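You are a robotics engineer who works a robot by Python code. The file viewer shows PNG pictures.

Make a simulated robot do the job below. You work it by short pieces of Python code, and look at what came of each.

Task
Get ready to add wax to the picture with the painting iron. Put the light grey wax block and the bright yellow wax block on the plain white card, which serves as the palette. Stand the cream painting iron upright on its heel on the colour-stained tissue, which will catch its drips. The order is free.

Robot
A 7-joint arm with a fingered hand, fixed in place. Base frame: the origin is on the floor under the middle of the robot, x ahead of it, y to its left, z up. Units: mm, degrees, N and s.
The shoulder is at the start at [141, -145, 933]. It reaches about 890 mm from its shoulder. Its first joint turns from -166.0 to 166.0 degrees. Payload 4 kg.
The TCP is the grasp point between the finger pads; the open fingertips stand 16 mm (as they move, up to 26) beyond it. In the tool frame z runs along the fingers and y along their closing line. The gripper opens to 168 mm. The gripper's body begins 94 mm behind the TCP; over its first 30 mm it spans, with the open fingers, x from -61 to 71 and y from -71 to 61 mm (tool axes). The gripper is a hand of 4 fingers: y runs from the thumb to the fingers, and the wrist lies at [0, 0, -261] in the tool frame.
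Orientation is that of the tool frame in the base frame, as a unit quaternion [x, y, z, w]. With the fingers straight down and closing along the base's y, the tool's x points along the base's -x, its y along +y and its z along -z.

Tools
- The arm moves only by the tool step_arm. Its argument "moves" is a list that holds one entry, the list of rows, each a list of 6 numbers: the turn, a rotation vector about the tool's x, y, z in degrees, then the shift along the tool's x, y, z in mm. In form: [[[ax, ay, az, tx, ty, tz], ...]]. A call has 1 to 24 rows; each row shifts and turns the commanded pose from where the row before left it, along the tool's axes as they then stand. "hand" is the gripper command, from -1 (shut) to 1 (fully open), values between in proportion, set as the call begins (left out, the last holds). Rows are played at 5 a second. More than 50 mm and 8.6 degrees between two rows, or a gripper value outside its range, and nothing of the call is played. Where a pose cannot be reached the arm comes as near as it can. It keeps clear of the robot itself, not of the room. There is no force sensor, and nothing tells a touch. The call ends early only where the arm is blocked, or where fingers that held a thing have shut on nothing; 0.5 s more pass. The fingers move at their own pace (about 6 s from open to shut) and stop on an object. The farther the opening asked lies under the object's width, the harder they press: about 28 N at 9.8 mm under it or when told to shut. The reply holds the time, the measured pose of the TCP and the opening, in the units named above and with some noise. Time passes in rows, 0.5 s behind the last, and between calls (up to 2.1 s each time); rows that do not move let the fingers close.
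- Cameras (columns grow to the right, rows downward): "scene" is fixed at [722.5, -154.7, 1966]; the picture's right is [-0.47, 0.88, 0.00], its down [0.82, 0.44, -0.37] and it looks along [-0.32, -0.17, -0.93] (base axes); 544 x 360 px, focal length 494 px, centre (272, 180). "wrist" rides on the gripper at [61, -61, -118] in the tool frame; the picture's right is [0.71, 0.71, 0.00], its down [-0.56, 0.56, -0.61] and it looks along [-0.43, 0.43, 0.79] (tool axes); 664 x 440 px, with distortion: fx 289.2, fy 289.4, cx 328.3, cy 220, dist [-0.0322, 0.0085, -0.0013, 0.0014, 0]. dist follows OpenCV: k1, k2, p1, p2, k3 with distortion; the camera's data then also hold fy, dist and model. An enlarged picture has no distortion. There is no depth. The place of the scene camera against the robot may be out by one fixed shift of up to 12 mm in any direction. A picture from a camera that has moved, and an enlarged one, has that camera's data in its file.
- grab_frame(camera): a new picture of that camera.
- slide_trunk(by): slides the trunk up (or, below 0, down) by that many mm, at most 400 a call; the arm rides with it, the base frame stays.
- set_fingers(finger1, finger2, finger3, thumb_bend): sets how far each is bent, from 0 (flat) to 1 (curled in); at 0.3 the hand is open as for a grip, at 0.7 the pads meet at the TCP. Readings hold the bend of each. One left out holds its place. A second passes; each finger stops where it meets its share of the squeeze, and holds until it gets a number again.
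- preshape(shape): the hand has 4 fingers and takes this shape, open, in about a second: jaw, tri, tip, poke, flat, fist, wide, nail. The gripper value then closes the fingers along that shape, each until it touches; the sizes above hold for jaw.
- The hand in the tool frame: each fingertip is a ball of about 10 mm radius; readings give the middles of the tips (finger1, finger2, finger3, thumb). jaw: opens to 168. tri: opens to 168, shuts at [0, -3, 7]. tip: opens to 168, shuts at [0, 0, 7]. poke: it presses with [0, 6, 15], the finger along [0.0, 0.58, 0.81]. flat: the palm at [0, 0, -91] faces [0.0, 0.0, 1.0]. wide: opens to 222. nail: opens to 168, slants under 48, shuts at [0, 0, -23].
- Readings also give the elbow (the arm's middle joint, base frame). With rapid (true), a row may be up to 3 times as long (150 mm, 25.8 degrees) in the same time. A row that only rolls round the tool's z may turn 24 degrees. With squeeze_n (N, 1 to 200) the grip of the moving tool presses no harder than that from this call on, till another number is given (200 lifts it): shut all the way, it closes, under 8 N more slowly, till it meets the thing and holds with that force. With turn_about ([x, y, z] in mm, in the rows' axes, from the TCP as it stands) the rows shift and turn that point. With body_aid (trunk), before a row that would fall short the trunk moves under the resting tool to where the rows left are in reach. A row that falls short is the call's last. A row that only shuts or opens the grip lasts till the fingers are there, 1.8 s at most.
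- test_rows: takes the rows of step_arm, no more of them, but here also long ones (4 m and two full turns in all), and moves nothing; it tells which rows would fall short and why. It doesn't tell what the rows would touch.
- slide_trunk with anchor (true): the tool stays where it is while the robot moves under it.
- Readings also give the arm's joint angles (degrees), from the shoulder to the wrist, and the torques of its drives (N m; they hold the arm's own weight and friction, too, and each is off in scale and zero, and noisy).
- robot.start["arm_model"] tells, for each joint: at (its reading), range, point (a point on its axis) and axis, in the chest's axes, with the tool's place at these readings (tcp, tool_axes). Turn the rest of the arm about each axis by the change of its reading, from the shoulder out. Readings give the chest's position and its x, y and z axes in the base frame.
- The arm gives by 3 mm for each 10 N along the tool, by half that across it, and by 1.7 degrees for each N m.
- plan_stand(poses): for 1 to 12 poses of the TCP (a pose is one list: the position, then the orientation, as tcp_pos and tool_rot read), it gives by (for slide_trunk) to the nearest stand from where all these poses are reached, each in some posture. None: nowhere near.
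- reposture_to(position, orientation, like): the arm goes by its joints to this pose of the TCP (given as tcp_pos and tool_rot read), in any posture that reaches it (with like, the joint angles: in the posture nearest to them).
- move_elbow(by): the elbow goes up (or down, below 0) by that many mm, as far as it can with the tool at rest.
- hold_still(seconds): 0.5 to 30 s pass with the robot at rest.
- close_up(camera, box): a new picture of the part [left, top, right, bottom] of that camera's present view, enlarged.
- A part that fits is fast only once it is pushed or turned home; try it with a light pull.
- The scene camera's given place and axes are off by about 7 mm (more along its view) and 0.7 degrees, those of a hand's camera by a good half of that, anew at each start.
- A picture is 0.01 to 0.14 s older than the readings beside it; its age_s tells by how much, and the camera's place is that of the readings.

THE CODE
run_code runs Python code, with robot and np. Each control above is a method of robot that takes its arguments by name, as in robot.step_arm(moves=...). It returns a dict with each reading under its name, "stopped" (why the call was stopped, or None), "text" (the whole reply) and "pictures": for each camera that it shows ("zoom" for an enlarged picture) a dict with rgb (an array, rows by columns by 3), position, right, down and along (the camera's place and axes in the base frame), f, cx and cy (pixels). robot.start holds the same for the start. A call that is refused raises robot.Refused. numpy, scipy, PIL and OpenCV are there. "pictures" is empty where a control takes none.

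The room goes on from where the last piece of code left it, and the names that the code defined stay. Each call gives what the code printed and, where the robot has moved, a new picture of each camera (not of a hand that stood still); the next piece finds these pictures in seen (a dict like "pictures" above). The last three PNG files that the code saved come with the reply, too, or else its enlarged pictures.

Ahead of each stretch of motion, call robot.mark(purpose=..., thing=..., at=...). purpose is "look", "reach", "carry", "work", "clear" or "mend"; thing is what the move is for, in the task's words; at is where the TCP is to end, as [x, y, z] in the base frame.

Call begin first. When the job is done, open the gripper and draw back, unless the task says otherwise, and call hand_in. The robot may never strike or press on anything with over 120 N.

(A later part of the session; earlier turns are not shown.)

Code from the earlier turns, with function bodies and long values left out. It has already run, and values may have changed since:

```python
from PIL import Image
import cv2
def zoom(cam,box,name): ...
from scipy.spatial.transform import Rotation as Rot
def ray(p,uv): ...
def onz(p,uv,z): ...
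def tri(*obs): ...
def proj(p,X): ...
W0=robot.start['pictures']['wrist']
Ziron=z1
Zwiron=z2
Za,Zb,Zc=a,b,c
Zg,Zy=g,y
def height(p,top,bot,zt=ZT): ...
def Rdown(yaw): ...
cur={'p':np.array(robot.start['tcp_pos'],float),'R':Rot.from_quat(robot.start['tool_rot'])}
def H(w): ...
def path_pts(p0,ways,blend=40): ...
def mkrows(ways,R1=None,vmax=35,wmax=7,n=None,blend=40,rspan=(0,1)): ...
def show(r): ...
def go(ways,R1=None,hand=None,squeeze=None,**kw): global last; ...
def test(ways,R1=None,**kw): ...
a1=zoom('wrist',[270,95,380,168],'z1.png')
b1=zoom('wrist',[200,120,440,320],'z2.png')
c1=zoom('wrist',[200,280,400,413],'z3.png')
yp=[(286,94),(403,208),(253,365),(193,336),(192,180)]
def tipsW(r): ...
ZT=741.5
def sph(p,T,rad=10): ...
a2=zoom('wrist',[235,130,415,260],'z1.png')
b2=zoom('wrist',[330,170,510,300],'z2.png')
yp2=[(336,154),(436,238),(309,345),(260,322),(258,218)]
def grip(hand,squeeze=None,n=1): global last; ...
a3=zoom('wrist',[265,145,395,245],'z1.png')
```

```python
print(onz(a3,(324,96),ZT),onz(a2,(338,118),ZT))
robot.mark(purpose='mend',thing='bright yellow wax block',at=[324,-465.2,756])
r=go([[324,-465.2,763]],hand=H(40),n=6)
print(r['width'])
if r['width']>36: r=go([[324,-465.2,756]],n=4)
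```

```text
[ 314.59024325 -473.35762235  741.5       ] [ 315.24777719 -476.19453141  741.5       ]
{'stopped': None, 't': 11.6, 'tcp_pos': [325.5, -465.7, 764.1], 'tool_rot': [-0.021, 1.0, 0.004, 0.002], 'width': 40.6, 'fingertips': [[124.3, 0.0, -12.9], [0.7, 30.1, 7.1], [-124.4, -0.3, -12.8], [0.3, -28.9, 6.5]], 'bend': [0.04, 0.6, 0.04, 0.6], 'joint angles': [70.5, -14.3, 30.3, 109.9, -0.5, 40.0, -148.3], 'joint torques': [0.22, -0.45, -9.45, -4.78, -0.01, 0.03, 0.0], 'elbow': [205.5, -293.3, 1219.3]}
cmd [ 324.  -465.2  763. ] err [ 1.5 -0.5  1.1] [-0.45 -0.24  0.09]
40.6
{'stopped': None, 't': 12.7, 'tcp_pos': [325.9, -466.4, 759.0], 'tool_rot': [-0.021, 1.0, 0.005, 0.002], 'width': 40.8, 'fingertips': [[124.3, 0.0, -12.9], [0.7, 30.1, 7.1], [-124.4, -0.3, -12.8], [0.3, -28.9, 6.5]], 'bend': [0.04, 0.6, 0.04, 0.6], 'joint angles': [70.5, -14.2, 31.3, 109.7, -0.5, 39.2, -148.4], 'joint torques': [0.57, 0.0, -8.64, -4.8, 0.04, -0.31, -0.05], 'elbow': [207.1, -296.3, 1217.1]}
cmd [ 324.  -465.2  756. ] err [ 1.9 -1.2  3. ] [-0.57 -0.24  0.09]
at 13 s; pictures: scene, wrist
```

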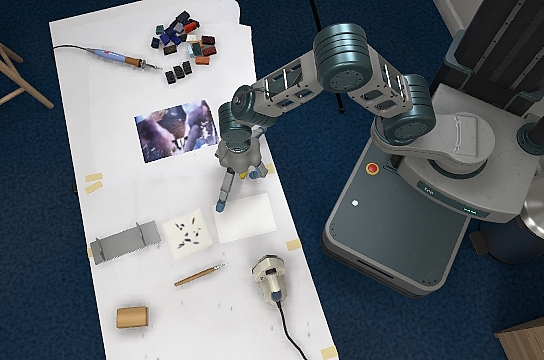

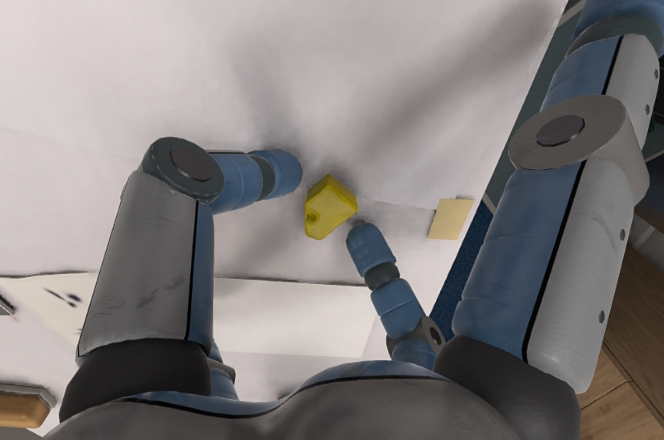

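```python
a4=zoom('wrist',[245,135,405,265],'z1.png')
im=a4['rgb'].copy()
for T in tipsW(last): cv2.polylines(im,[(sph(a4,T)).astype(np.int32)],True,(255,0,0),1)
Image.fromarray(im).save('z2.png')
print(last['text'])
```

```text
z1.png (441, 664, 3) {'position': array([ 265.3, -530.1,  874.2]), 'right': array([-0.736 ,  0.677 ,  0.0034]), 'down': array([0.5324, 0.5758, 0.6205]), 'along': array([ 0.4181,  0.4584, -0.7842]), 'f': 975.6, 'cx': 343.7, 'cy': 287.8, 'age_s': 0.019}
t: 12.7
tcp_pos: [325.9, -466.4, 759.0]
tool_rot: [-0.021, 1.0, 0.005, 0.002]
width: 40.8
shape: tip
bend: [0.04, 0.6, 0.04, 0.6]
fingertips: [[124.3, 0.0, -12.9], [0.7, 30.1, 7.1], [-124.4, -0.3, -12.8], [0.3, -28.9, 6.5]]
joint angles: [70.5, -14.2, 31.3, 109.7, -0.5, 39.2, -148.4]
joint torques: [0.57, 0.0, -8.64, -4.8, 0.04, -0.31, -0.05]
elbow: [207.1, -296.3, 1217.1]
joints allow a turn about the tool's z of: [340.0, -30.0]
trunk travel left (down, up): [-497.0, 93.0]
chest position: [-0.3, 0.8, 1012.8]
chest axes: [[1.0, 0.0, 0.0002], [0.0, 1.0, -0.0002], [-0.0002, 0.0002, 1.0]]
at 13 s; pictures: z1.png, z2.png
```

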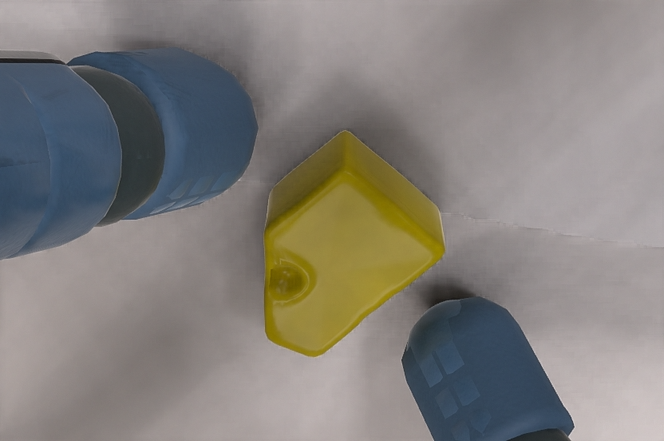

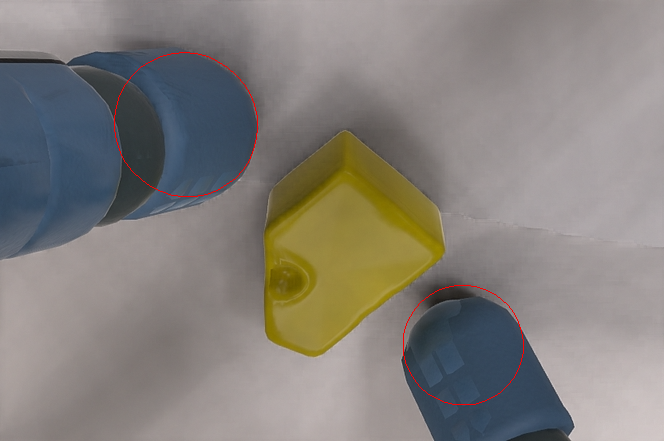

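```python
r=grip(H(16),squeeze=5,n=7)
a5=zoom('wrist',[245,135,405,265],'z1.png')
```

```text
{'stopped': None, 't': 14.6, 'tcp_pos': [325.6, -467.6, 756.8], 'tool_rot': [-0.021, 1.0, 0.002, 0.002], 'width': 22.2, 'fingertips': [[102.1, -0.4, 3.9], [0.4, 19.3, 5.7], [-102.2, -0.2, 2.9], [1.3, -19.0, 7.0]], 'bend': [0.23, 0.66, 0.23, 0.65], 'joint angles': [70.5, -14.2, 31.3, 109.9, -0.4, 38.9, -148.4], 'joint torques': [-0.03, -0.55, -8.59, -3.84, -0.13, 0.13, -0.01], 'elbow': [207.1, -296.3, 1217.1]}
z1.png (441, 664, 3) {'position': array([ 265.1, -530.1,  874.3]), 'right': array([-0.7359,  0.677 , -0.0009]), 'down': array([0.5312, 0.5783, 0.6192]), 'along': array([ 0.4197,  0.4552, -0.7852]), 'f': 975.6, 'cx': 343.7, 'cy': 287.8, 'age_s': 0.032}
at 15 s; pictures: scene, wrist, z1.png
```

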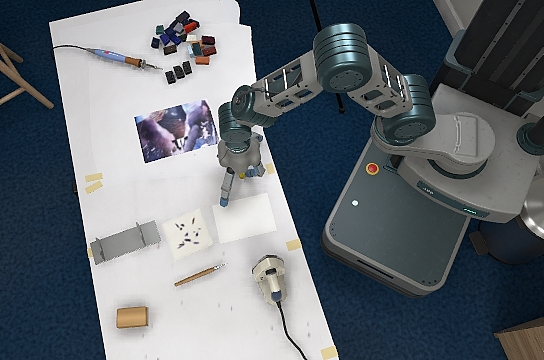

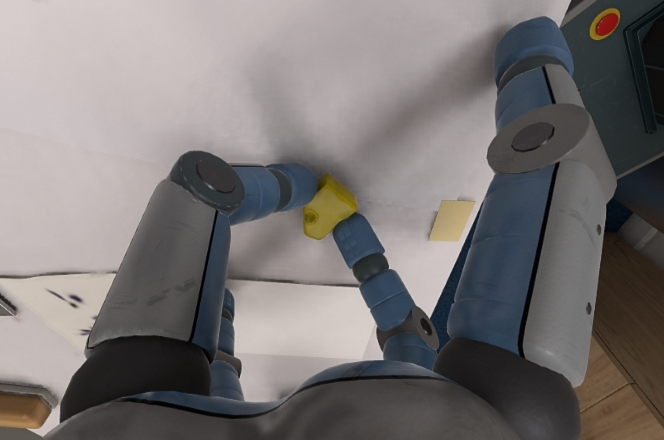

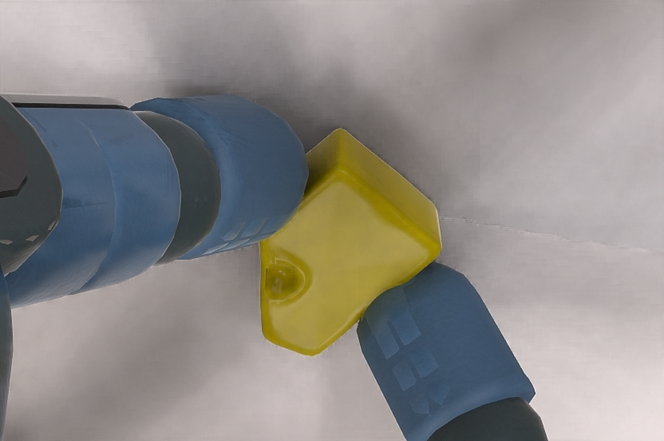

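```python
robot.mark(purpose='carry',thing='bright yellow wax block',at=[409,-373,757.5])
r=go([[324,-465.2,805],[409,-373,805],[409,-373,757.5]],Rdown(90),n=20,blend=30)
a6=zoom('wrist',[245,135,405,265],'z1.png')
```

```text
{'stopped': None, 't': 19.0, 'tcp_pos': [409.8, -372.6, 757.6], 'tool_rot': [-0.002, 1.0, 0.002, 0.002], 'width': 21.9, 'fingertips': [[102.1, -0.4, 3.9], [0.4, 19.3, 5.7], [-102.2, -0.2, 2.9], [1.3, -19.0, 7.0]], 'bend': [0.23, 0.66, 0.23, 0.65], 'joint angles': [59.0, -17.7, 27.5, 116.5, -0.3, 36.0, -131.4], 'joint torques': [0.37, -0.37, -8.66, -4.26, 0.04, -0.09, -0.05], 'elbow': [260.9, -240.7, 1228.9]}
cmd [ 409.  -373.   757.5] err [0.8 0.4 0.1] [-0.23 -0.23 -0.23]
z1.png (441, 664, 3) {'position': array([ 348.9, -434.1,  876.6]), 'right': array([-7.102e-01,  7.041e-01, -1.000e-04]), 'down': array([0.5535, 0.5584, 0.6179]), 'along': array([ 0.4352,  0.4387, -0.7863]), 'f': 975.6, 'cx': 343.7, 'cy': 287.8, 'age_s': 0.047}
at 19 s; pictures: scene, wrist, z1.png
```

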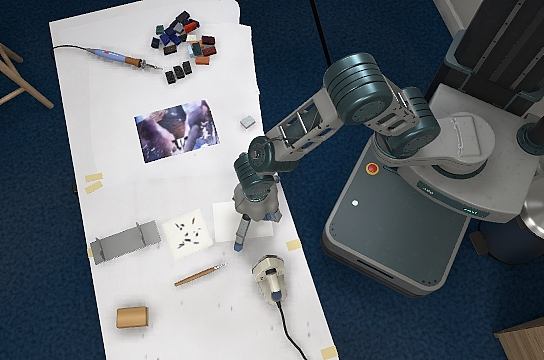

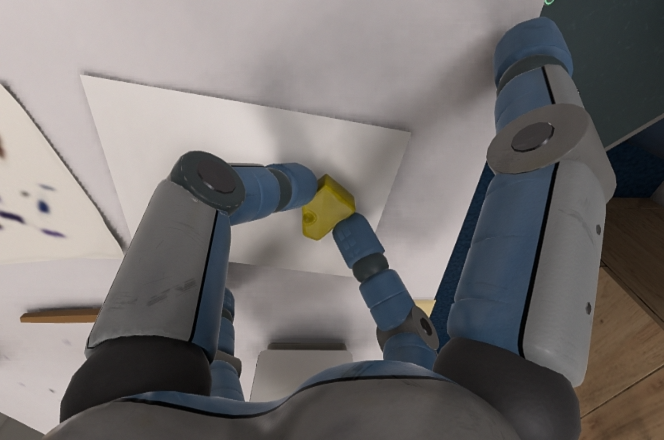

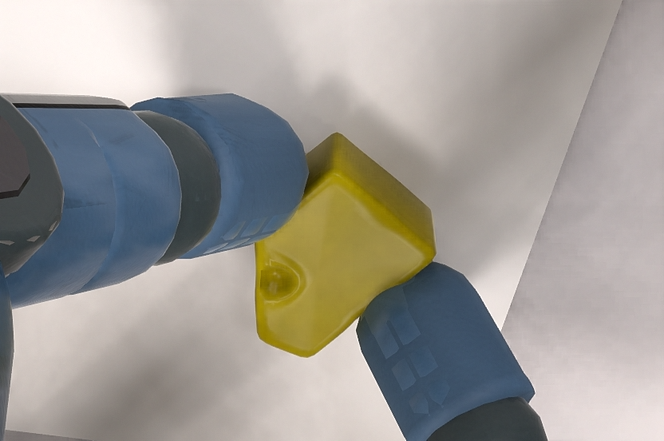

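```python
W3=seen['wrist'];c3=zoom('wrist',[215,295,395,415],'z3.png')
OFF=np.array([13.7,-2.1,0])
G=np.array([onz(Zg,uv,ZT+11)+OFF for uv in [(177,173),(292,97),(361,168),(251,246)]]);gc=G.mean(0);print(gc)
robot.mark(purpose='clear',thing='bright yellow wax block',at=[409,-373,758.5])
r=go([[409,-373,758.5]],hand=H(44),n=3)
robot.mark(purpose='reach',thing='light grey wax block',at=[gc[0],gc[1],757])
r=go([[409,-373,820],[gc[0]+15,gc[1]+10,825],[gc[0],gc[1],803]],Rdown(66),vmax=30,blend=35)
a7=zoom('wrist',[245,100,405,230],'z1.png')
```

```text
z3.png (441, 664, 3) {'position': array([ 348.9, -434.1,  876.6]), 'right': array([-7.102e-01,  7.041e-01, -1.000e-04]), 'down': array([0.5535, 0.5584, 0.6179]), 'along': array([ 0.4352,  0.4387, -0.7863]), 'f': 1028.6, 'cx': 417.9, 'cy': -267.5, 'age_s': 0.047}
[ 191.49325781 -524.63750066  752.5       ]
{'stopped': None, 't': 20.4, 'tcp_pos': [410.3, -373.2, 758.5], 'tool_rot': [-0.002, 1.0, 0.002, 0.002], 'width': 44.6, 'fingertips': [[123.9, -0.3, -13.1], [0.3, 32.1, 7.3], [-123.7, 0.4, -12.6], [-0.6, -30.9, 6.7]], 'bend': [0.04, 0.59, 0.05, 0.59], 'joint angles': [59.0, -17.7, 27.3, 116.5, -0.3, 36.2, -131.4], 'joint torques': [0.25, -0.46, -8.92, -4.35, 0.05, -0.01, -0.01], 'elbow': [260.9, -240.7, 1228.9]}
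cmd [ 409.  -373.   758.5] err [ 1.3 -0.2  0. ] [-0.23 -0.23 -0.23]
{'stopped': None, 't': 24.2, 'tcp_pos': [192.6, -525.1, 804.0], 'tool_rot': [0.209, 0.978, 0.002, 0.001], 'width': 44.4, 'fingertips': [[123.9, -0.3, -13.1], [0.3, 32.1, 7.3], [-123.7, 0.4, -12.6], [-0.6, -30.9, 6.7]], 'bend': [0.04, 0.59, 0.05, 0.59], 'joint angles': [79.4, -4.9, 25.1, 108.3, -0.3, 46.8, -140.2], 'joint torques': [0.06, -0.49, -9.42, -5.11, -0.02, -0.01, 0.01], 'elbow': [128.8, -304.2, 1234.3]}
cmd [ 191.5 -524.6  803. ] err [ 1.1 -0.5  1. ] [-0.25 -0.06  0.13]
z1.png (441, 664, 3) {'position': array([ 110. , -556.7,  920.8]), 'right': array([-0.3548,  0.9349,  0.0053]), 'down': array([0.7358, 0.2757, 0.6185]), 'along': array([ 0.5768,  0.2232, -0.7858]), 'f': 974.3, 'cx': 343.6, 'cy': 406.5, 'age_s': 0.031}
at 24 s; pictures: scene, wrist, z3.png, z1.png
```

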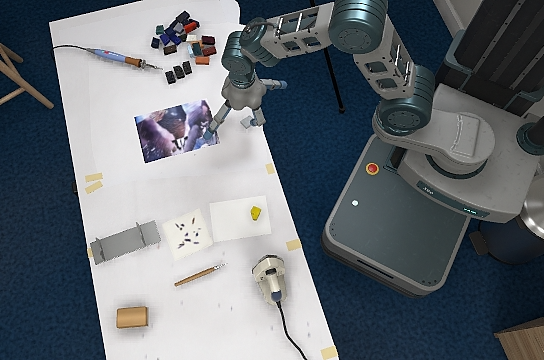

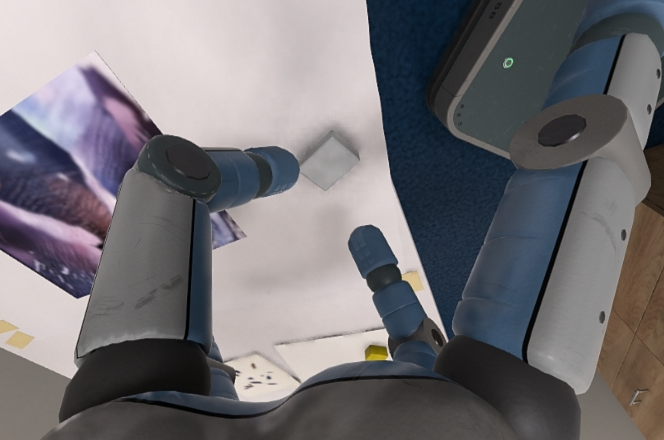

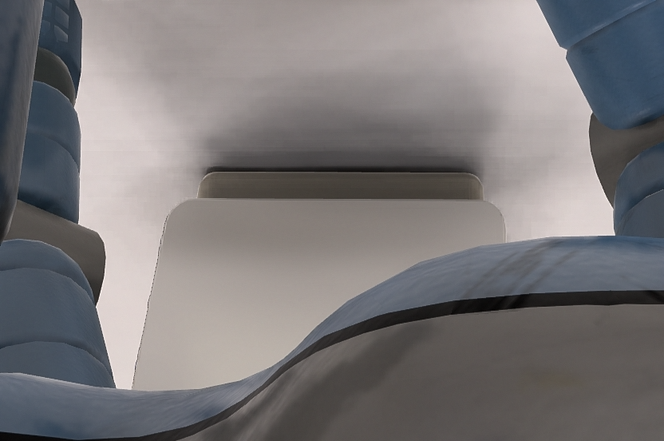

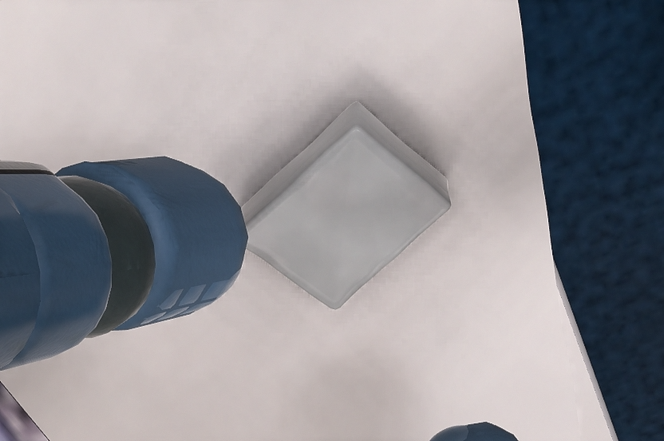

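```python
gp=[(357,124),(452,203),(336,310),(236,235)]
Gw=np.array([onz(a7,w,ZT+10.5) for w in gp]);print(Gw.round(1),Gw.mean(0),height(a7,(357,124),(356,100),ZT))
d=np.roll(Gw,-1,0)-Gw;print(np.linalg.norm(d,axis=1).round(1),np.degrees(np.arctan2(d[:,1],d[:,0])).round(1))
b7=zoom('scene',[160,180,310,280],'z2.png')
```

```text
[[ 172.7 -529.4  752. ]
 [ 180.8 -506.9  752. ]
 [ 211.  -519.1  752. ]
 [ 201.7 -543.2  752. ]] [ 191.55733286 -524.66747814  752.        ] 11.533869857298896
[23.9 32.5 25.8 32.1] [  70.2  -22.  -111.   154.5]
z2.png (360, 544, 3) {'position': array([ 722.5, -154.7, 1966. ]), 'right': array([-0.4724,  0.8814,  0.    ]), 'down': array([ 0.8198,  0.4394, -0.3672]), 'along': array([-0.3236, -0.1735, -0.9302]), 'f': 1780.4, 'cx': 405.2, 'cy': 0.0, 'age_s': 0.043}
at 24 s; pictures: z2.png
```

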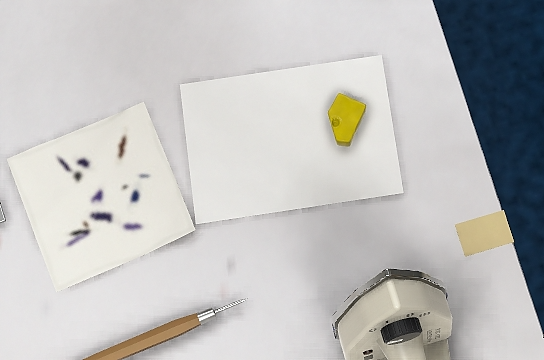

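```python
card=np.array([onz(b7,uv,ZT)+OFF for uv in [(179.5,84),(382,55),(403.5,193),(196,223.5)]]);print(card.round(1),card.mean(0))
print('yellow',onz(b7,(347,116),ZT+11)+OFF)
tis=np.array([onz(b7,uv,ZT)+OFF for uv in [(8,158),(145,102),(194,230),(57,290)]]);print('tissue',tis.round(1),tis.mean(0))
r=go([[190.5,-523.3,756.2]],Rdown(66.3),vmax=12)
r=grip(H(19),squeeze=5,n=7)
a8=zoom('wrist',[245,135,405,265],'z1.png')
```

```text
[[ 445.4 -498.6  741.5]
 [ 356.3 -379.7  741.5]
 [ 440.5 -316.8  741.5]
 [ 529.  -435.1  741.5]] [ 442.7886187  -407.55541237  741.5       ]
yellow [ 412.20418359 -377.69903512  752.5       ]
tissue [[ 551.2 -578.   741.5]
 [ 469.  -513.6  741.5]
 [ 533.7 -434.   741.5]
 [ 615.4 -496.1  741.5]] [ 542.3212788  -505.39026677  741.5       ]
{'stopped': None, 't': 25.8, 'tcp_pos': [191.0, -523.1, 759.1], 'tool_rot': [0.204, 0.979, 0.002, 0.002], 'width': 44.8, 'fingertips': [[123.9, -0.3, -13.1], [0.3, 32.1, 7.3], [-123.7, 0.4, -12.6], [0.3, -30.9, 5.8]], 'bend': [0.04, 0.59, 0.05, 0.59], 'joint angles': [79.4, -4.9, 31.3, 109.7, -0.2, 39.1, -140.8], 'joint torques': [0.18, -0.47, -8.22, -3.84, -0.1, -0.14, -0.01], 'elbow': [135.9, -325.4, 1215.9]}
cmd [ 190.5 -523.3  756.2] err [0.5 0.2 2.9] [-0.27 -0.18 -0.16]
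{'stopped': None, 't': 27.7, 'tcp_pos': [192.0, -524.3, 756.4], 'tool_rot': [0.204, 0.979, 0.002, 0.002], 'width': 25.6, 'fingertips': [[103.3, 0.4, 2.4], [0.2, 19.6, 5.7], [-105.3, 0.2, 0.9], [0.2, -20.7, 6.0]], 'bend': [0.23, 0.65, 0.21, 0.64], 'joint angles': [79.4, -4.9, 31.4, 109.8, -0.2, 38.9, -140.8], 'joint torques': [0.07, -0.51, -8.27, -3.6, -0.04, 0.09, -0.01], 'elbow': [135.9, -325.4, 1215.9]}
z1.png (441, 664, 3) {'position': array([ 109.8, -555.3,  874.5]), 'right': array([-3.658e-01,  9.307e-01,  8.000e-04]), 'down': array([0.7329, 0.2875, 0.6167]), 'along': array([ 0.5737,  0.2261, -0.7872]), 'f': 975.6, 'cx': 343.7, 'cy': 287.8, 'age_s': 0.042}
at 28 s; pictures: scene, wrist, z1.png
```

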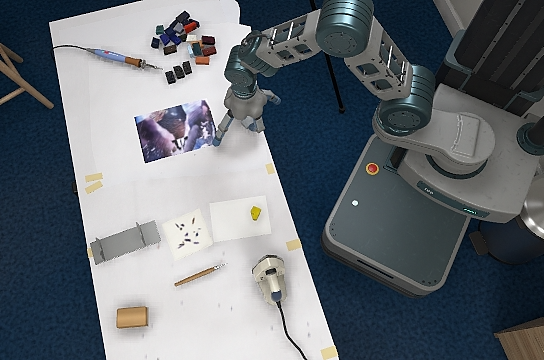

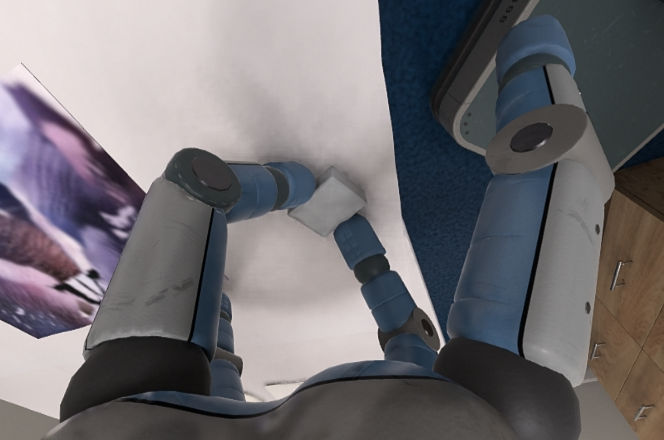

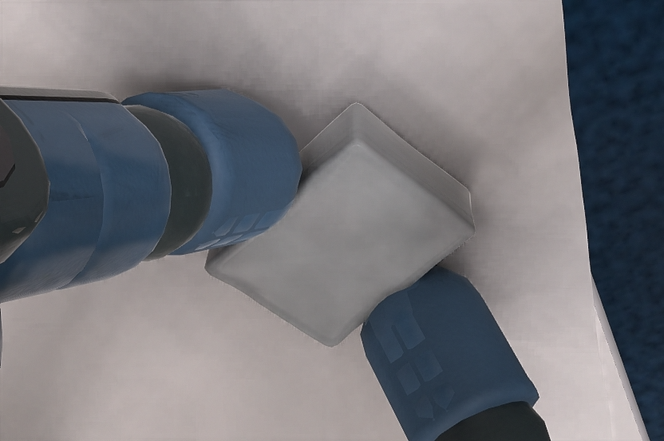

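```python
robot.mark(purpose='carry',thing='light grey wax block',at=[454,-424,758.8])
r=go([[190.5,-523.3,808],[454,-424,808],[454,-424,758.8]],Rdown(82),n=23,blend=35)
a9=zoom('wrist',[245,135,405,265],'z1.png')
```

```text
{'stopped': None, 't': 32.6, 'tcp_pos': [456.1, -424.4, 759.7], 'tool_rot': [0.071, 0.997, 0.001, 0.001], 'width': 25.5, 'fingertips': [[102.8, 0.5, 3.1], [0.2, 19.6, 5.7], [-105.2, 0.1, 2.0], [0.2, -20.7, 6.0]], 'bend': [0.23, 0.65, 0.21, 0.64], 'joint angles': [56.2, -12.7, 37.8, 97.3, -0.2, 44.8, -125.4], 'joint torques': [0.38, -0.4, -10.87, -4.87, 0.06, -0.06, -0.02], 'elbow': [286.8, -268.1, 1194.4]}
cmd [ 454.  -424.   758.8] err [ 2.1 -0.4  0.9] [-0.12 -0.11  0.15]
z1.png (441, 664, 3) {'position': array([ 385.5, -476.8,  877.8]), 'right': array([-0.6022,  0.7984, -0.0015]), 'down': array([0.6282, 0.4751, 0.6161]), 'along': array([ 0.4926,  0.37  , -0.7877]), 'f': 975.6, 'cx': 343.7, 'cy': 287.8, 'age_s': 0.033}
at 33 s; pictures: scene, wrist, z1.png
```

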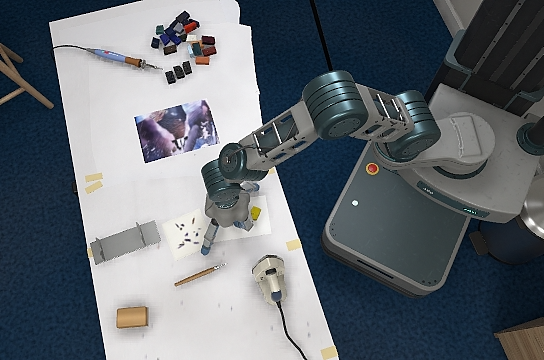

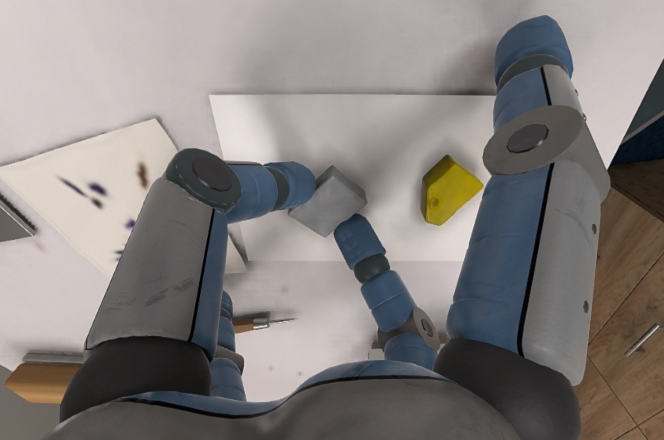

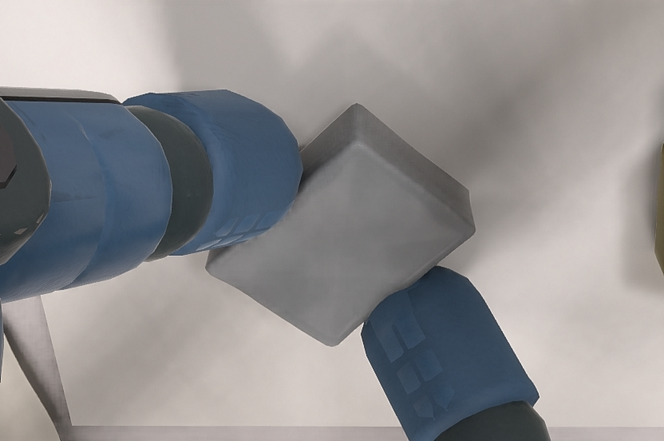

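```python
def sc(p): q=dict(p);q['position']=np.array(p['position'])+OFF;return q
Zi=sc(Ziron)
A,B=onz(c3,(200,172),ZT),onz(c3,(482,173),ZT);print(A,B,np.linalg.norm(A-B))
O=(A+B)/2;v=(B-A)/np.linalg.norm(B-A);u=np.array([v[1],-v[0],0]);print(O,u,np.degrees(np.arctan2(u[1],u[0])))
def loc(X): X=np.array(X)-O;return np.array([X@u,X@v,X[2]]).round(1)
def onv(p,uv,v0=0):
    o,d=ray(p,uv);t=(v0-(o-O)@v)/(d@v);return o+d*t
print('cord',[loc(tri((Zi,(320,317)),(Zwiron,(303,325)))[0]),loc(tri((sc(Zc),(161,151)),(Zwiron,(307,356)))[0])])
print('sole corner',loc(tri((c3,(495,203)),(c1,(428,144)),(Zwiron,(346,93)))[0]))
for uv in [(196,204),(252,330),(293,344),(345,330),(375,280),(356,155)]: print('heel',uv,loc(onz(Zi,uv,ZT+6)))
for nm,uv in dict(handle_base=(300,272),blue_mid=(278,315),ring=(236,330),cream=(213,280),cream2=(205,255)).items(): print(nm,loc(onv(Zwiron,uv)))
print('ring',tri((Zi,(304,255)),(Zwiron,(232,340))),loc(tri((Zi,(304,255)),(Zwiron,(232,340)))[0]))
print('tip',tri((Zi,(254,41)),(Za,(239,245))),loc(tri((Zi,(254,41)),(Za,(239,245)))[0]))
for h in (60,80,100,120,140):
    print(h,[loc(onz(Zi,uv,ZT+h)) for uv in [(254,41),(270,110),(274,125),(281,165),(292,205),(305,262),(313,320)]])
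Image.fromarray(cv2.resize(Ziron['rgb'],None,fx=2,fy=2,interpolation=cv2.INTER_CUBIC)).save('z1.png')
Image.fromarray(cv2.resize(Zwiron['rgb'][60:420,170:430],None,fx=2.5,fy=2.5,interpolation=cv2.INTER_CUBIC)).save('z2.png')
```

```text
[ 561.57526223 -297.48077952  741.5       ] [ 511.52556654 -247.20038051  741.5       ] 70.94427788076598
[ 536.55041438 -272.34058001  741.5       ] [0.70873086 0.70547896 0.        ] 44.86825186002242
cord [array([71.7,  2.9, 32.9]), array([87.2,  1.3, 32.6])]
sole corner [-14.6  37.4  13.9]
heel (196, 204) [  9.2 -32.5   6. ]
heel (252, 330) [ 64.1 -24.8   6. ]
heel (293, 344) [ 74.1 -10.6   6. ]
heel (345, 330) [74.8 11.   6. ]
heel (375, 280) [59.4 28.4  6. ]
heel (356, 155) [ 8.9 36.   6. ]
handle_base [58.3 -0.  13.3]
blue_mid [63.8  0.  41.7]
ring [53.2 -0.  74.3]
cream [31.6 -0.  77.4]
cream2 [22.4 -0.  76.8]
ring (array([ 573.9, -234.4,  822.5]), [0.8, 0.8]) [53.2  0.5 81. ]
tip (array([ 515.2, -305. ,  877.4]), [20.8, 20.8]) [-38.2  -8.1 135.9]
60 [array([-36.7,   6.3,  60. ]), array([-8.4,  4.5, 60. ]), array([-2.2,  4.3, 60. ]), array([13.7,  2.5, 60. ]), array([29.8,  2.1, 60. ]), array([52.3,  0.6, 60. ]), array([74.2, -2.8, 60. ])]
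80 [array([-32.2,   5.2,  80. ]), array([-4.4,  3.4, 80. ]), array([ 1.7,  3.3, 80. ]), array([17.3,  1.4, 80. ]), array([33.1,  1.1, 80. ]), array([55.2, -0.4, 80. ]), array([76.8, -3.8, 80. ])]
100 [array([-27.8,   4.1, 100. ]), array([ -0.4,   2.3, 100. ]), array([  5.5,   2.2, 100. ]), array([ 20.8,   0.4, 100. ]), array([ 36.5,   0. , 100. ]), array([ 58.1,  -1.4, 100. ]), array([ 79.4,  -4.7, 100. ])]
120 [array([-23.3,   2.9, 120. ]), array([  3.6,   1.3, 120. ]), array([  9.4,   1.1, 120. ]), array([ 24.4,  -0.7, 120. ]), array([ 39.8,  -1. , 120. ]), array([ 61.1,  -2.5, 120. ]), array([ 81.9,  -5.7, 120. ])]
140 [array([-18.8,   1.8, 140. ]), array([  7.5,   0.2, 140. ]), array([ 13.3,  -0. , 140. ]), array([ 28. ,  -1.7, 140. ]), array([ 43.1,  -2.1, 140. ]), array([ 64. ,  -3.5, 140. ]), array([ 84.5,  -6.7, 140. ])]
at 33 s; pictures: z1.png, z2.png
```

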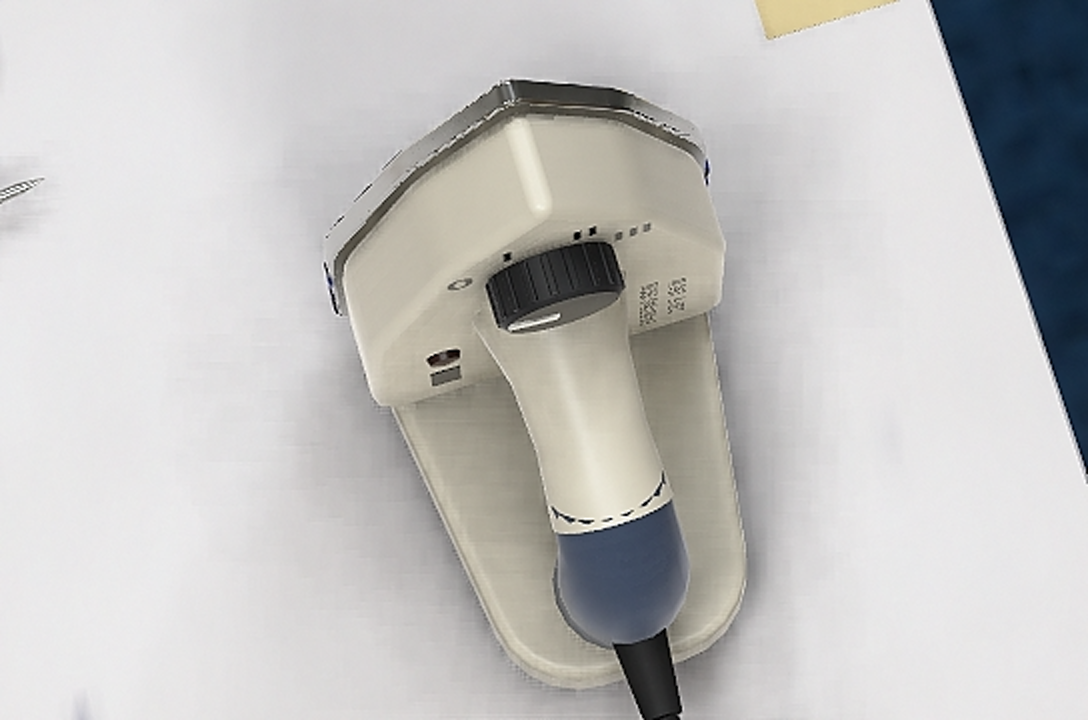

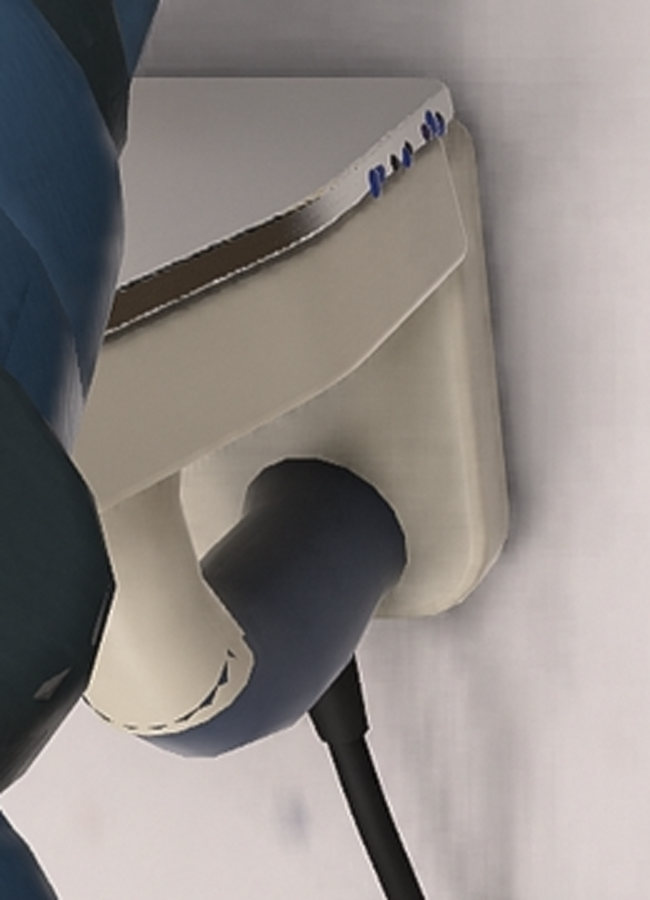

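```python
ez=np.array([0,0,1.])
def Wp(uu,vv,zz): return O+uu*u+vv*v+zz*ez
def Rg(t,dyaw=0,base=0):
    return Rot.from_euler('z',dyaw,degrees=True)*Rot.from_rotvec(np.radians(t)*v)*Rdown(base)
print(Rg(45).as_matrix().round(2))
tc=tis.mean(0)
for t in (35,45,50,55):
    u2=Rot.from_euler('z',6,degrees=True).apply(u)
    print(t,robot.plan_stand(poses=[[*Wp(51,0,68),*Rg(t).as_quat()],[*Wp(108,0,120),*Rg(t).as_quat()],[*Wp(51,0,160),*Rg(t).as_quat()],[*(tc+21*u2+68*ez),*Rg(t,6).as_quat()],[*(tc+21*u2+150*ez),*Rg(t,6).as_quat()]])['text'])
test([[454,-424,900],Wp(0,0,215),Wp(100,0,175),Wp(104,0,121)],Rg(45),n=24)
print(onz(W0,(263,263),ZT))
```

```text
[[-0.15  0.85 -0.5 ]
 [ 0.85 -0.15 -0.5 ]
 [-0.5  -0.5  -0.71]]
35 by: None
45 by: None
50 by: None
55 by: None
would fall short: row 16, 17, 18, 19 (row 16: joint 5 at its end (1 is at the shoulder); short by 24.0 mm and 5.0 degrees; no clear posture reaches the last pose from here; it does with the tool turned by [2.0, -13.0, 7.0] degrees about the base axes; with body_aid the robot looks for a place from which the rows are in reach)
fingertips at the last pose, as now bent (base frame): [[595.0, -113.0, 811.0], [625.0, -205.0, 850.0], [625.0, -290.0, 915.0], [590.0, -199.0, 870.0]]
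[709.35217097  -4.74511849 741.5       ]
at 33 s; pictures: scene, wrist
```

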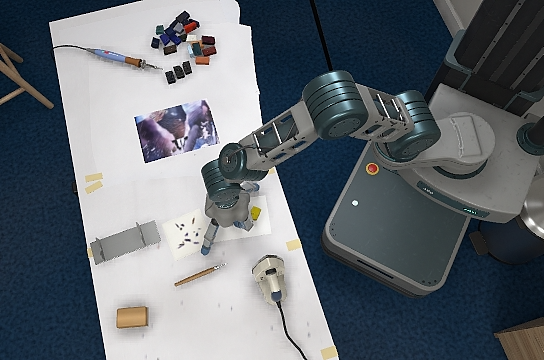

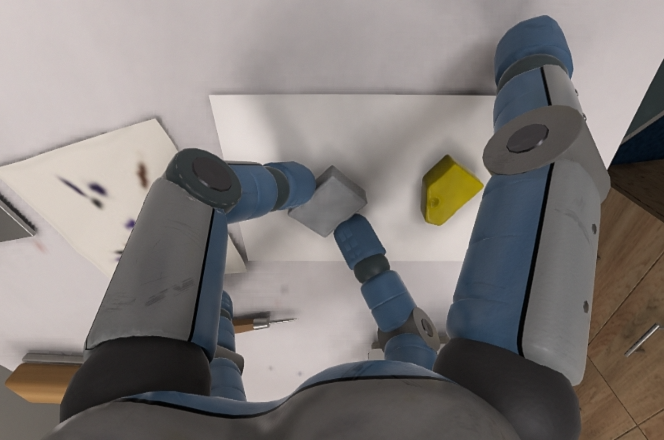

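```python
from scipy.optimize import least_squares
AM=robot.start['arm_model'];q0=np.array(AM['at']);lim=np.array(AM['range']);PT=np.array(AM['point']);AX=np.array(AM['axis'])
def fk(q,ch=1012.5):
    R=np.eye(3);t=np.zeros(3)
    for i in range(7):
        Ri=Rot.from_rotvec(AX[i]/np.linalg.norm(AX[i])*np.radians(q[i]-q0[i])).as_matrix();ti=PT[i]-Ri@PT[i]
        t=R@ti+t;R=R@Ri
    return R@np.array(AM['tcp'])+t+[0,0,ch],R@np.array(AM['tool_axes']).T
print(fk(last['joint angles'])[0],last['tcp_pos'])
def ik(p,R,qi,trunk=False,m=3):
    def f(x):
        P,RR=fk(x[:7],x[7] if trunk else 1012.5)
        return np.r_[P-p,5*np.degrees((R.inv()*Rot.from_matrix(RR)).as_rotvec()),0.004*(x[:7]-qi),0.002*(x[7]-1012.5)]
    lo=np.r_[lim[:,0]+m,515];hi=np.r_[lim[:,1]-m,1105]
    s=least_squares(f,np.clip(np.r_[qi,1012.5],lo+.1,hi-.1),bounds=(lo,hi));return s.x.round(0),round(np.linalg.norm(s.fun[:6]),1)
qi=np.array([40,-20,30,90,0,50,-20.])
for t in (0,20,30,40,50):
    print('t',t)
    for nm,p,R in [('grip',Wp(50,0,70),Rg(t)),('hover',Wp(50+60*np.sin(np.radians(t)),0,70+60*np.cos(np.radians(t))),Rg(t)),('tis',tc+20*u+70*ez,Rg(t,6)),('tisup',tc+20*u+140*ez,Rg(t,6)),('tis27',tc+20*u+70*ez,Rg(t,27)),('tisup27',tc+20*u+140*ez,Rg(t,27))]:
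        print('  ',nm,*ik(p,R,qi),*ik(p,R,qi,True))
```

```text
[ 455.57987947 -424.52973082  759.42116684] [456.1, -424.4, 759.7]
t 0
   grip [  40.  -22.   29.   99.   -0.   51.  -19. 1012.] 0.0 [  40.  -22.   29.   99.   -0.   51.  -19. 1012.] 0.0
   hover [  40.  -21.   24.   95.   -0.   61.  -19. 1012.] 0.0 [  40.  -21.   24.   96.   -0.   60.  -19. 1019.] 0.0
   tis [  49.   -6.   61.   43.   -0.   76.  -49. 1012.] 0.0 [  49.   -6.   62.   45.   -0.   73.  -49. 1028.] 0.0
   tisup [  47.   -3.   60.   31.   -0.   89.  -50. 1012.] 0.0 [  49.   -5.   60.   41.   -0.   80.  -49. 1058.] 0.0
   tis27 [  50.   -7.   61.   43.   -0.   76.  -70. 1012.] 0.0 [  50.   -7.   62.   44.   -0.   73.  -70. 1028.] 0.0
   tisup27 [  48.   -4.   60.   30.   -0.   89.  -71. 1012.] 0.0 [  50.   -6.   60.   40.   -0.   80.  -70. 1059.] 0.0
t 20
   grip [  29.  -23.   40.   86.   35.   62.  -36. 1012.] 0.0 [  30.  -23.   43.   87.   32.   59.  -33. 1035.] 0.0
   hover [  22.  -17.   39.   76.   51.   70.  -53. 1012.] 0.0 [  27.  -22.   42.   82.   38.   65.  -38. 1063.] 0.0
   tis [  35.   -3.   67.   38.   56.   66.  -91. 1012.] 12.9 [  36.   -4.   80.   31.   48.   63.  -82. 1105.] 3.8
   tisup [  34.   -2.   57.   42.   61.   68.  -98. 1012.] 28.2 [  35.   -3.   70.   36.   54.   65.  -89. 1105.] 9.5
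   tis27 [  42.  -10.   54.   61.   36.   55.  -90. 1012.] 0.0 [  43.  -12.   57.   62.   32.   51.  -86. 1046.] 0.0
   tisup27 [  34.   -2.   57.   41.   58.   67. -115. 1012.] 0.3 [  42.  -10.   54.   60.   36.   55.  -90. 1082.] 0.0
t 30
   grip [  19.  -15.   51.   74.   60.   64.  -56. 1012.] 0.0 [  22.  -19.   55.   76.   49.   61.  -45. 1060.] 0.0
   hover [   6.   -2.   53.   59.   81.   67.  -81. 1012.] 12.3 [  16.  -14.   59.   67.   57.   64.  -52. 1105.] 0.0
   tis [  30.   -3.   70.   37.   67.   58.  -97. 1012.] 21.5 [  31.   -3.   82.   32.   59.   55.  -87. 1105.] 14.9
   tisup [  29.   -2.   61.   40.   73.   59. -105. 1012.] 34.4 [  30.   -3.   73.   36.   65.   57.  -95. 1105.] 18.8
   tis27 [  38.  -11.   54.   65.   45.   46.  -91. 1012.] 0.0 [  39.  -12.   57.   66.   43.   43.  -87. 1043.] 0.0
   tisup27 [  33.   -6.   52.   55.   56.   54. -106. 1012.] 0.0 [  38.  -11.   54.   65.   46.   46.  -92. 1076.] 0.0
t 40
   grip [ 5.000e+00 -1.000e+00  6.300e+01  5.900e+01  8.100e+01  6.100e+01
 -7.700e+01  1.012e+03] 10.9 [   7.   -5.   81.   44.   80.   61.  -73. 1105.] 0.8
   hover [ 1.000e+00  0.000e+00  5.500e+01  6.300e+01  8.100e+01  6.100e+01
 -7.600e+01  1.012e+03] 37.1 [   4.   -3.   73.   49.   81.   62.  -74. 1105.] 18.9
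   tis [  26.   -2.   74.   35.   75.   50. -100. 1012.] 29.9 [  27.   -3.   82.   32.   69.   48.  -92. 1080.] 26.7
   tisup [ 2.600e+01 -1.000e+00  6.600e+01  3.700e+01  8.100e+01  5.000e+01
 -1.090e+02  1.012e+03] 39.4 [  27.   -2.   77.   34.   73.   49.  -98. 1105.] 28.1
   tis27 [  35.  -12.   57.   67.   54.   37.  -91. 1012.] 0.0 [  35.  -13.   60.   67.   52.   36.  -88. 1037.] 0.0
   tisup27 [  31.   -8.   52.   61.   61.   43. -103. 1012.] 0.0 [  34.  -11.   56.   66.   55.   38.  -93. 1068.] 0.0
t 50
   grip [ 1.000e+00  1.000e+00  6.400e+01  6.500e+01  8.100e+01  5.400e+01
 -7.200e+01  1.012e+03] 35.9 [   4.   -3.   82.   49.   81.   55.  -70. 1105.] 26.5
   hover [  -3.    2.   58.   67.   81.   55.  -72. 1012.] 63.3 [  -0.   -2.   74.   54.   81.   56.  -70. 1105.] 47.6
   tis [  23.   -2.   79.   32.   81.   41. -102. 1012.] 38.8 [  24.   -2.   82.   31.   79.   41.  -99. 1041.] 38.2
   tisup [  20.    3.   67.   41.   81.   41. -105. 1012.] 45.7 [  24.   -2.   81.   32.   79.   41.  -99. 1105.] 38.3
   tis27 [  31.  -12.   62.   66.   62.   30.  -90. 1012.] 0.0 [  31.  -12.   64.   66.   61.   29.  -88. 1027.] 0.0
   tisup27 [  29.   -9.   55.   64.   67.   34. -100. 1012.] 0.0 [  31.  -11.   59.   66.   63.   31.  -93. 1056.] 0.0
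at 33 s; pictures: none, as the robot has not moved
```

```python
np.set_printoptions(suppress=True)
for dz in (60,80):
  for t in (30,35):
    print('dz',dz,'t',t)
    for nm,p,R in [('grip',Wp(47,0,66),Rg(t)),('hover',Wp(47+55*np.sin(np.radians(t)),0,66+55*np.cos(np.radians(t))),Rg(t)),('lift',Wp(47,0,146),Rg(t)),('over',Wp(10,0,190),Rg(t*.8)),('tis27',tc+20*u+66*ez,Rg(t,27)),('tisup27',tc+20*u+146*ez,Rg(t,27))]:
        print('  ',nm,*ik(p-dz*ez,R,qi))
```

```text
dz 60 t 30
   grip [  23.  -20.   56.   77.   47.   59.  -41. 1012.] 0.0
   hover [  15.  -13.   57.   67.   62.   66.  -58. 1012.] 0.0
   lift [  18.  -14.   50.   73.   64.   65.  -61. 1012.] 0.0
   over [  26.  -18.   36.   84.   54.   66.  -57. 1012.] 0.0
   tis27 [  40.  -13.   61.   66.   40.   40.  -84. 1012.] 0.0
   tisup27 [  37.  -11.   53.   64.   47.   47.  -93. 1012.] 0.0
dz 60 t 35
   grip [  18.  -15.   63.   69.   59.   61.  -52. 1012.] 0.0
   hover [   6.   -3.   67.   52.   81.   65.  -77. 1012.] 6.4
   lift [   7.   -2.   59.   59.   81.   64.  -79. 1012.] 1.7
   over [  21.  -14.   40.   79.   64.   66.  -65. 1012.] 0.0
   tis27 [  38.  -13.   63.   66.   45.   36.  -84. 1012.] 0.0
   tisup27 [  36.  -11.   54.   65.   51.   43.  -93. 1012.] 0.0
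dz 80 t 30
   grip [  24.  -20.   59.   77.   44.   58.  -39. 1012.] 0.0
   hover [  17.  -15.   58.   69.   57.   64.  -52. 1012.] 0.0
   lift [  20.  -16.   51.   75.   58.   64.  -54. 1012.] 0.0
   over [  28.  -21.   36.   86.   48.   64.  -50. 1012.] 0.0
   tis27 [  40.  -13.   64.   65.   39.   39.  -82. 1012.] 0.0
   tisup27 [  38.  -12.   55.   65.   45.   45.  -90. 1012.] 0.0
dz 80 t 35
   grip [  19.  -16.   65.   68.   56.   60.  -49. 1012.] 0.0
   hover [   6.   -4.   71.   48.   81.   65.  -77. 1012.] 3.4
   lift [  12.   -9.   59.   63.   75.   64.  -71. 1012.] 0.0
   over [  24.  -17.   41.   82.   57.   64.  -58. 1012.] 0.0
   tis27 [  38.  -14.   66.   65.   44.   35.  -82. 1012.] 0.0
   tisup27 [  37.  -12.   56.   66.   49.   41.  -90. 1012.] 0.0
at 33 s; pictures: none, as the robot has not moved
```

```python
robot.mark(purpose='clear',thing='light grey wax block',at=[454,-424,835])
r=go([[454,-424,760.3]],hand=H(40),n=3)
r=robot.slide_trunk(by=75);last=r;show(r);cur['p']=cur['p']+[0,0,75]
t_=np.radians(30);hov=Wp(47+55*np.sin(t_),0,66+55*np.cos(t_))
test([[458,-418,925],Wp(-5,0,195),Wp(85,0,165),hov],Rg(28),n=24,blend=45)
```

```text
{'stopped': None, 't': 34.0, 'tcp_pos': [455.4, -425.1, 761.4], 'tool_rot': [0.071, 0.997, 0.001, 0.001], 'width': 40.1, 'fingertips': [[122.3, -0.4, -12.6], [-0.5, 28.9, 6.3], [-123.8, 0.0, -12.4], [0.2, -30.3, 6.2]], 'bend': [0.05, 0.61, 0.06, 0.61], 'joint angles': [56.3, -12.7, 37.5, 97.6, -0.2, 44.8, -125.3], 'joint torques': [0.26, -0.42, -10.5, -5.15, 0.02, 0.0, -0.01], 'elbow': [288.0, -268.1, 1199.1]}
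cmd [ 454.  -424.   760.3] err [ 1.4 -1.1  1.1] [-0.12 -0.11  0.15]
{'stopped': None, 't': 35.5, 'tcp_pos': [454.9, -423.5, 835.7], 'tool_rot': [0.071, 0.997, 0.001, 0.001], 'width': 40.1, 'fingertips': [[123.6, -0.2, -11.6], [-0.5, 28.9, 6.3], [-124.5, -0.3, -13.0], [0.2, -30.3, 6.2]], 'bend': [0.05, 0.61, 0.04, 0.61], 'joint angles': [57.9, -15.1, 37.8, 97.1, -0.2, 45.0, -124.7], 'joint torques': [0.43, -0.47, -10.68, -4.83, 0.04, 0.05, -0.01], 'elbow': [286.0, -271.8, 1272.7]}
every row is in reach
fingertips at the last pose, as now bent (base frame): [[587.0, -99.0, 827.0], [616.0, -223.0, 842.0], [602.0, -332.0, 909.0], [560.0, -220.0, 861.0]]
at 35 s; pictures: scene, wrist
```

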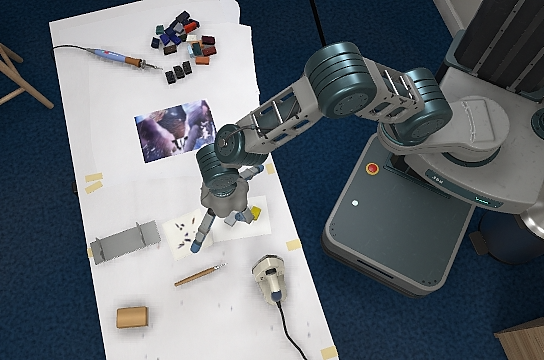

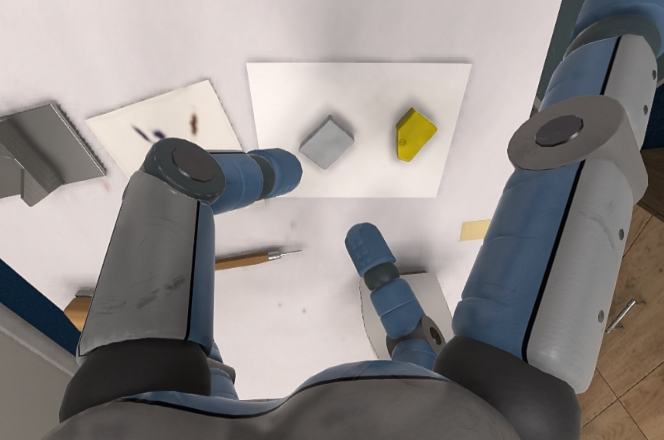

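```python
W4=seen['wrist']
robot.mark(purpose='reach',thing='cream painting iron',at=[float(x) for x in Wp(47,0,66).round()])
r=robot.preshape(shape='jaw');show(r)
r=go([[460,-416,945],Wp(-5,0,215),Wp(84,0,175),hov],Rg(28),n=24,blend=45,hand=H(62),squeeze=25)
a10=zoom('wrist',[210,90,450,290],'z1.png')
b10=zoom('scene',[220,230,340,340],'z2.png')
```

```text
{'stopped': None, 't': 36.4, 'tcp_pos': [454.8, -423.5, 836.1], 'tool_rot': [0.071, 0.997, 0.001, 0.001], 'width': 167.3, 'fingertips': [[93.5, 0.1, 6.1], [0.5, 91.9, 7.3], [-94.8, -0.2, 6.0], [0.2, -91.9, 6.6]], 'bend': [0.29, 0.31, 0.29, 0.3], 'joint angles': [57.9, -15.1, 37.7, 97.2, -0.2, 45.0, -124.7], 'joint torques': [0.21, -0.45, -10.69, -5.11, 0.06, -0.01, 0.0], 'elbow': [287.8, -270.1, 1272.0]}
{'stopped': None, 't': 41.7, 'tcp_pos': [589.3, -219.4, 856.0], 'tool_rot': [0.686, 0.687, -0.24, -0.002], 'width': 60.8, 'fingertips': [[40.7, -0.3, 7.4], [0.1, 39.6, 6.8], [-41.2, -0.1, 7.6], [0.5, -40.7, 6.6]], 'bend': [0.55, 0.55, 0.55, 0.55], 'joint angles': [17.5, -14.1, 53.6, 73.3, 50.7, 63.5, -47.6], 'joint torques': [0.17, -0.52, -11.98, -4.51, 0.8, -0.03, 0.0], 'elbow': [450.7, -61.7, 1215.9]}
cmd [ 589.4 -219.8  855.1] err [-0.1  0.4  0.9] [-0.06  0.26 -0.12]
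z1.png (441, 664, 3) {'position': array([ 567.3, -118.9,  962.7]), 'right': array([ 0.6234,  0.6291, -0.4644]), 'down': array([ 0.7625, -0.3573,  0.5395]), 'along': array([ 0.1735, -0.6903, -0.7023]), 'f': 631.4, 'cx': 328.8, 'cy': 286.2, 'age_s': 0.043}
z2.png (360, 544, 3) {'position': array([ 722.5, -154.7, 1966. ]), 'right': array([-0.4724,  0.8814,  0.    ]), 'down': array([ 0.8198,  0.4394, -0.3672]), 'along': array([-0.3236, -0.1735, -0.9302]), 'f': 1618.5, 'cx': 245.8, 'cy': -163.6, 'age_s': 0.054}
at 42 s; pictures: scene, wrist, z1.png, z2.png
```

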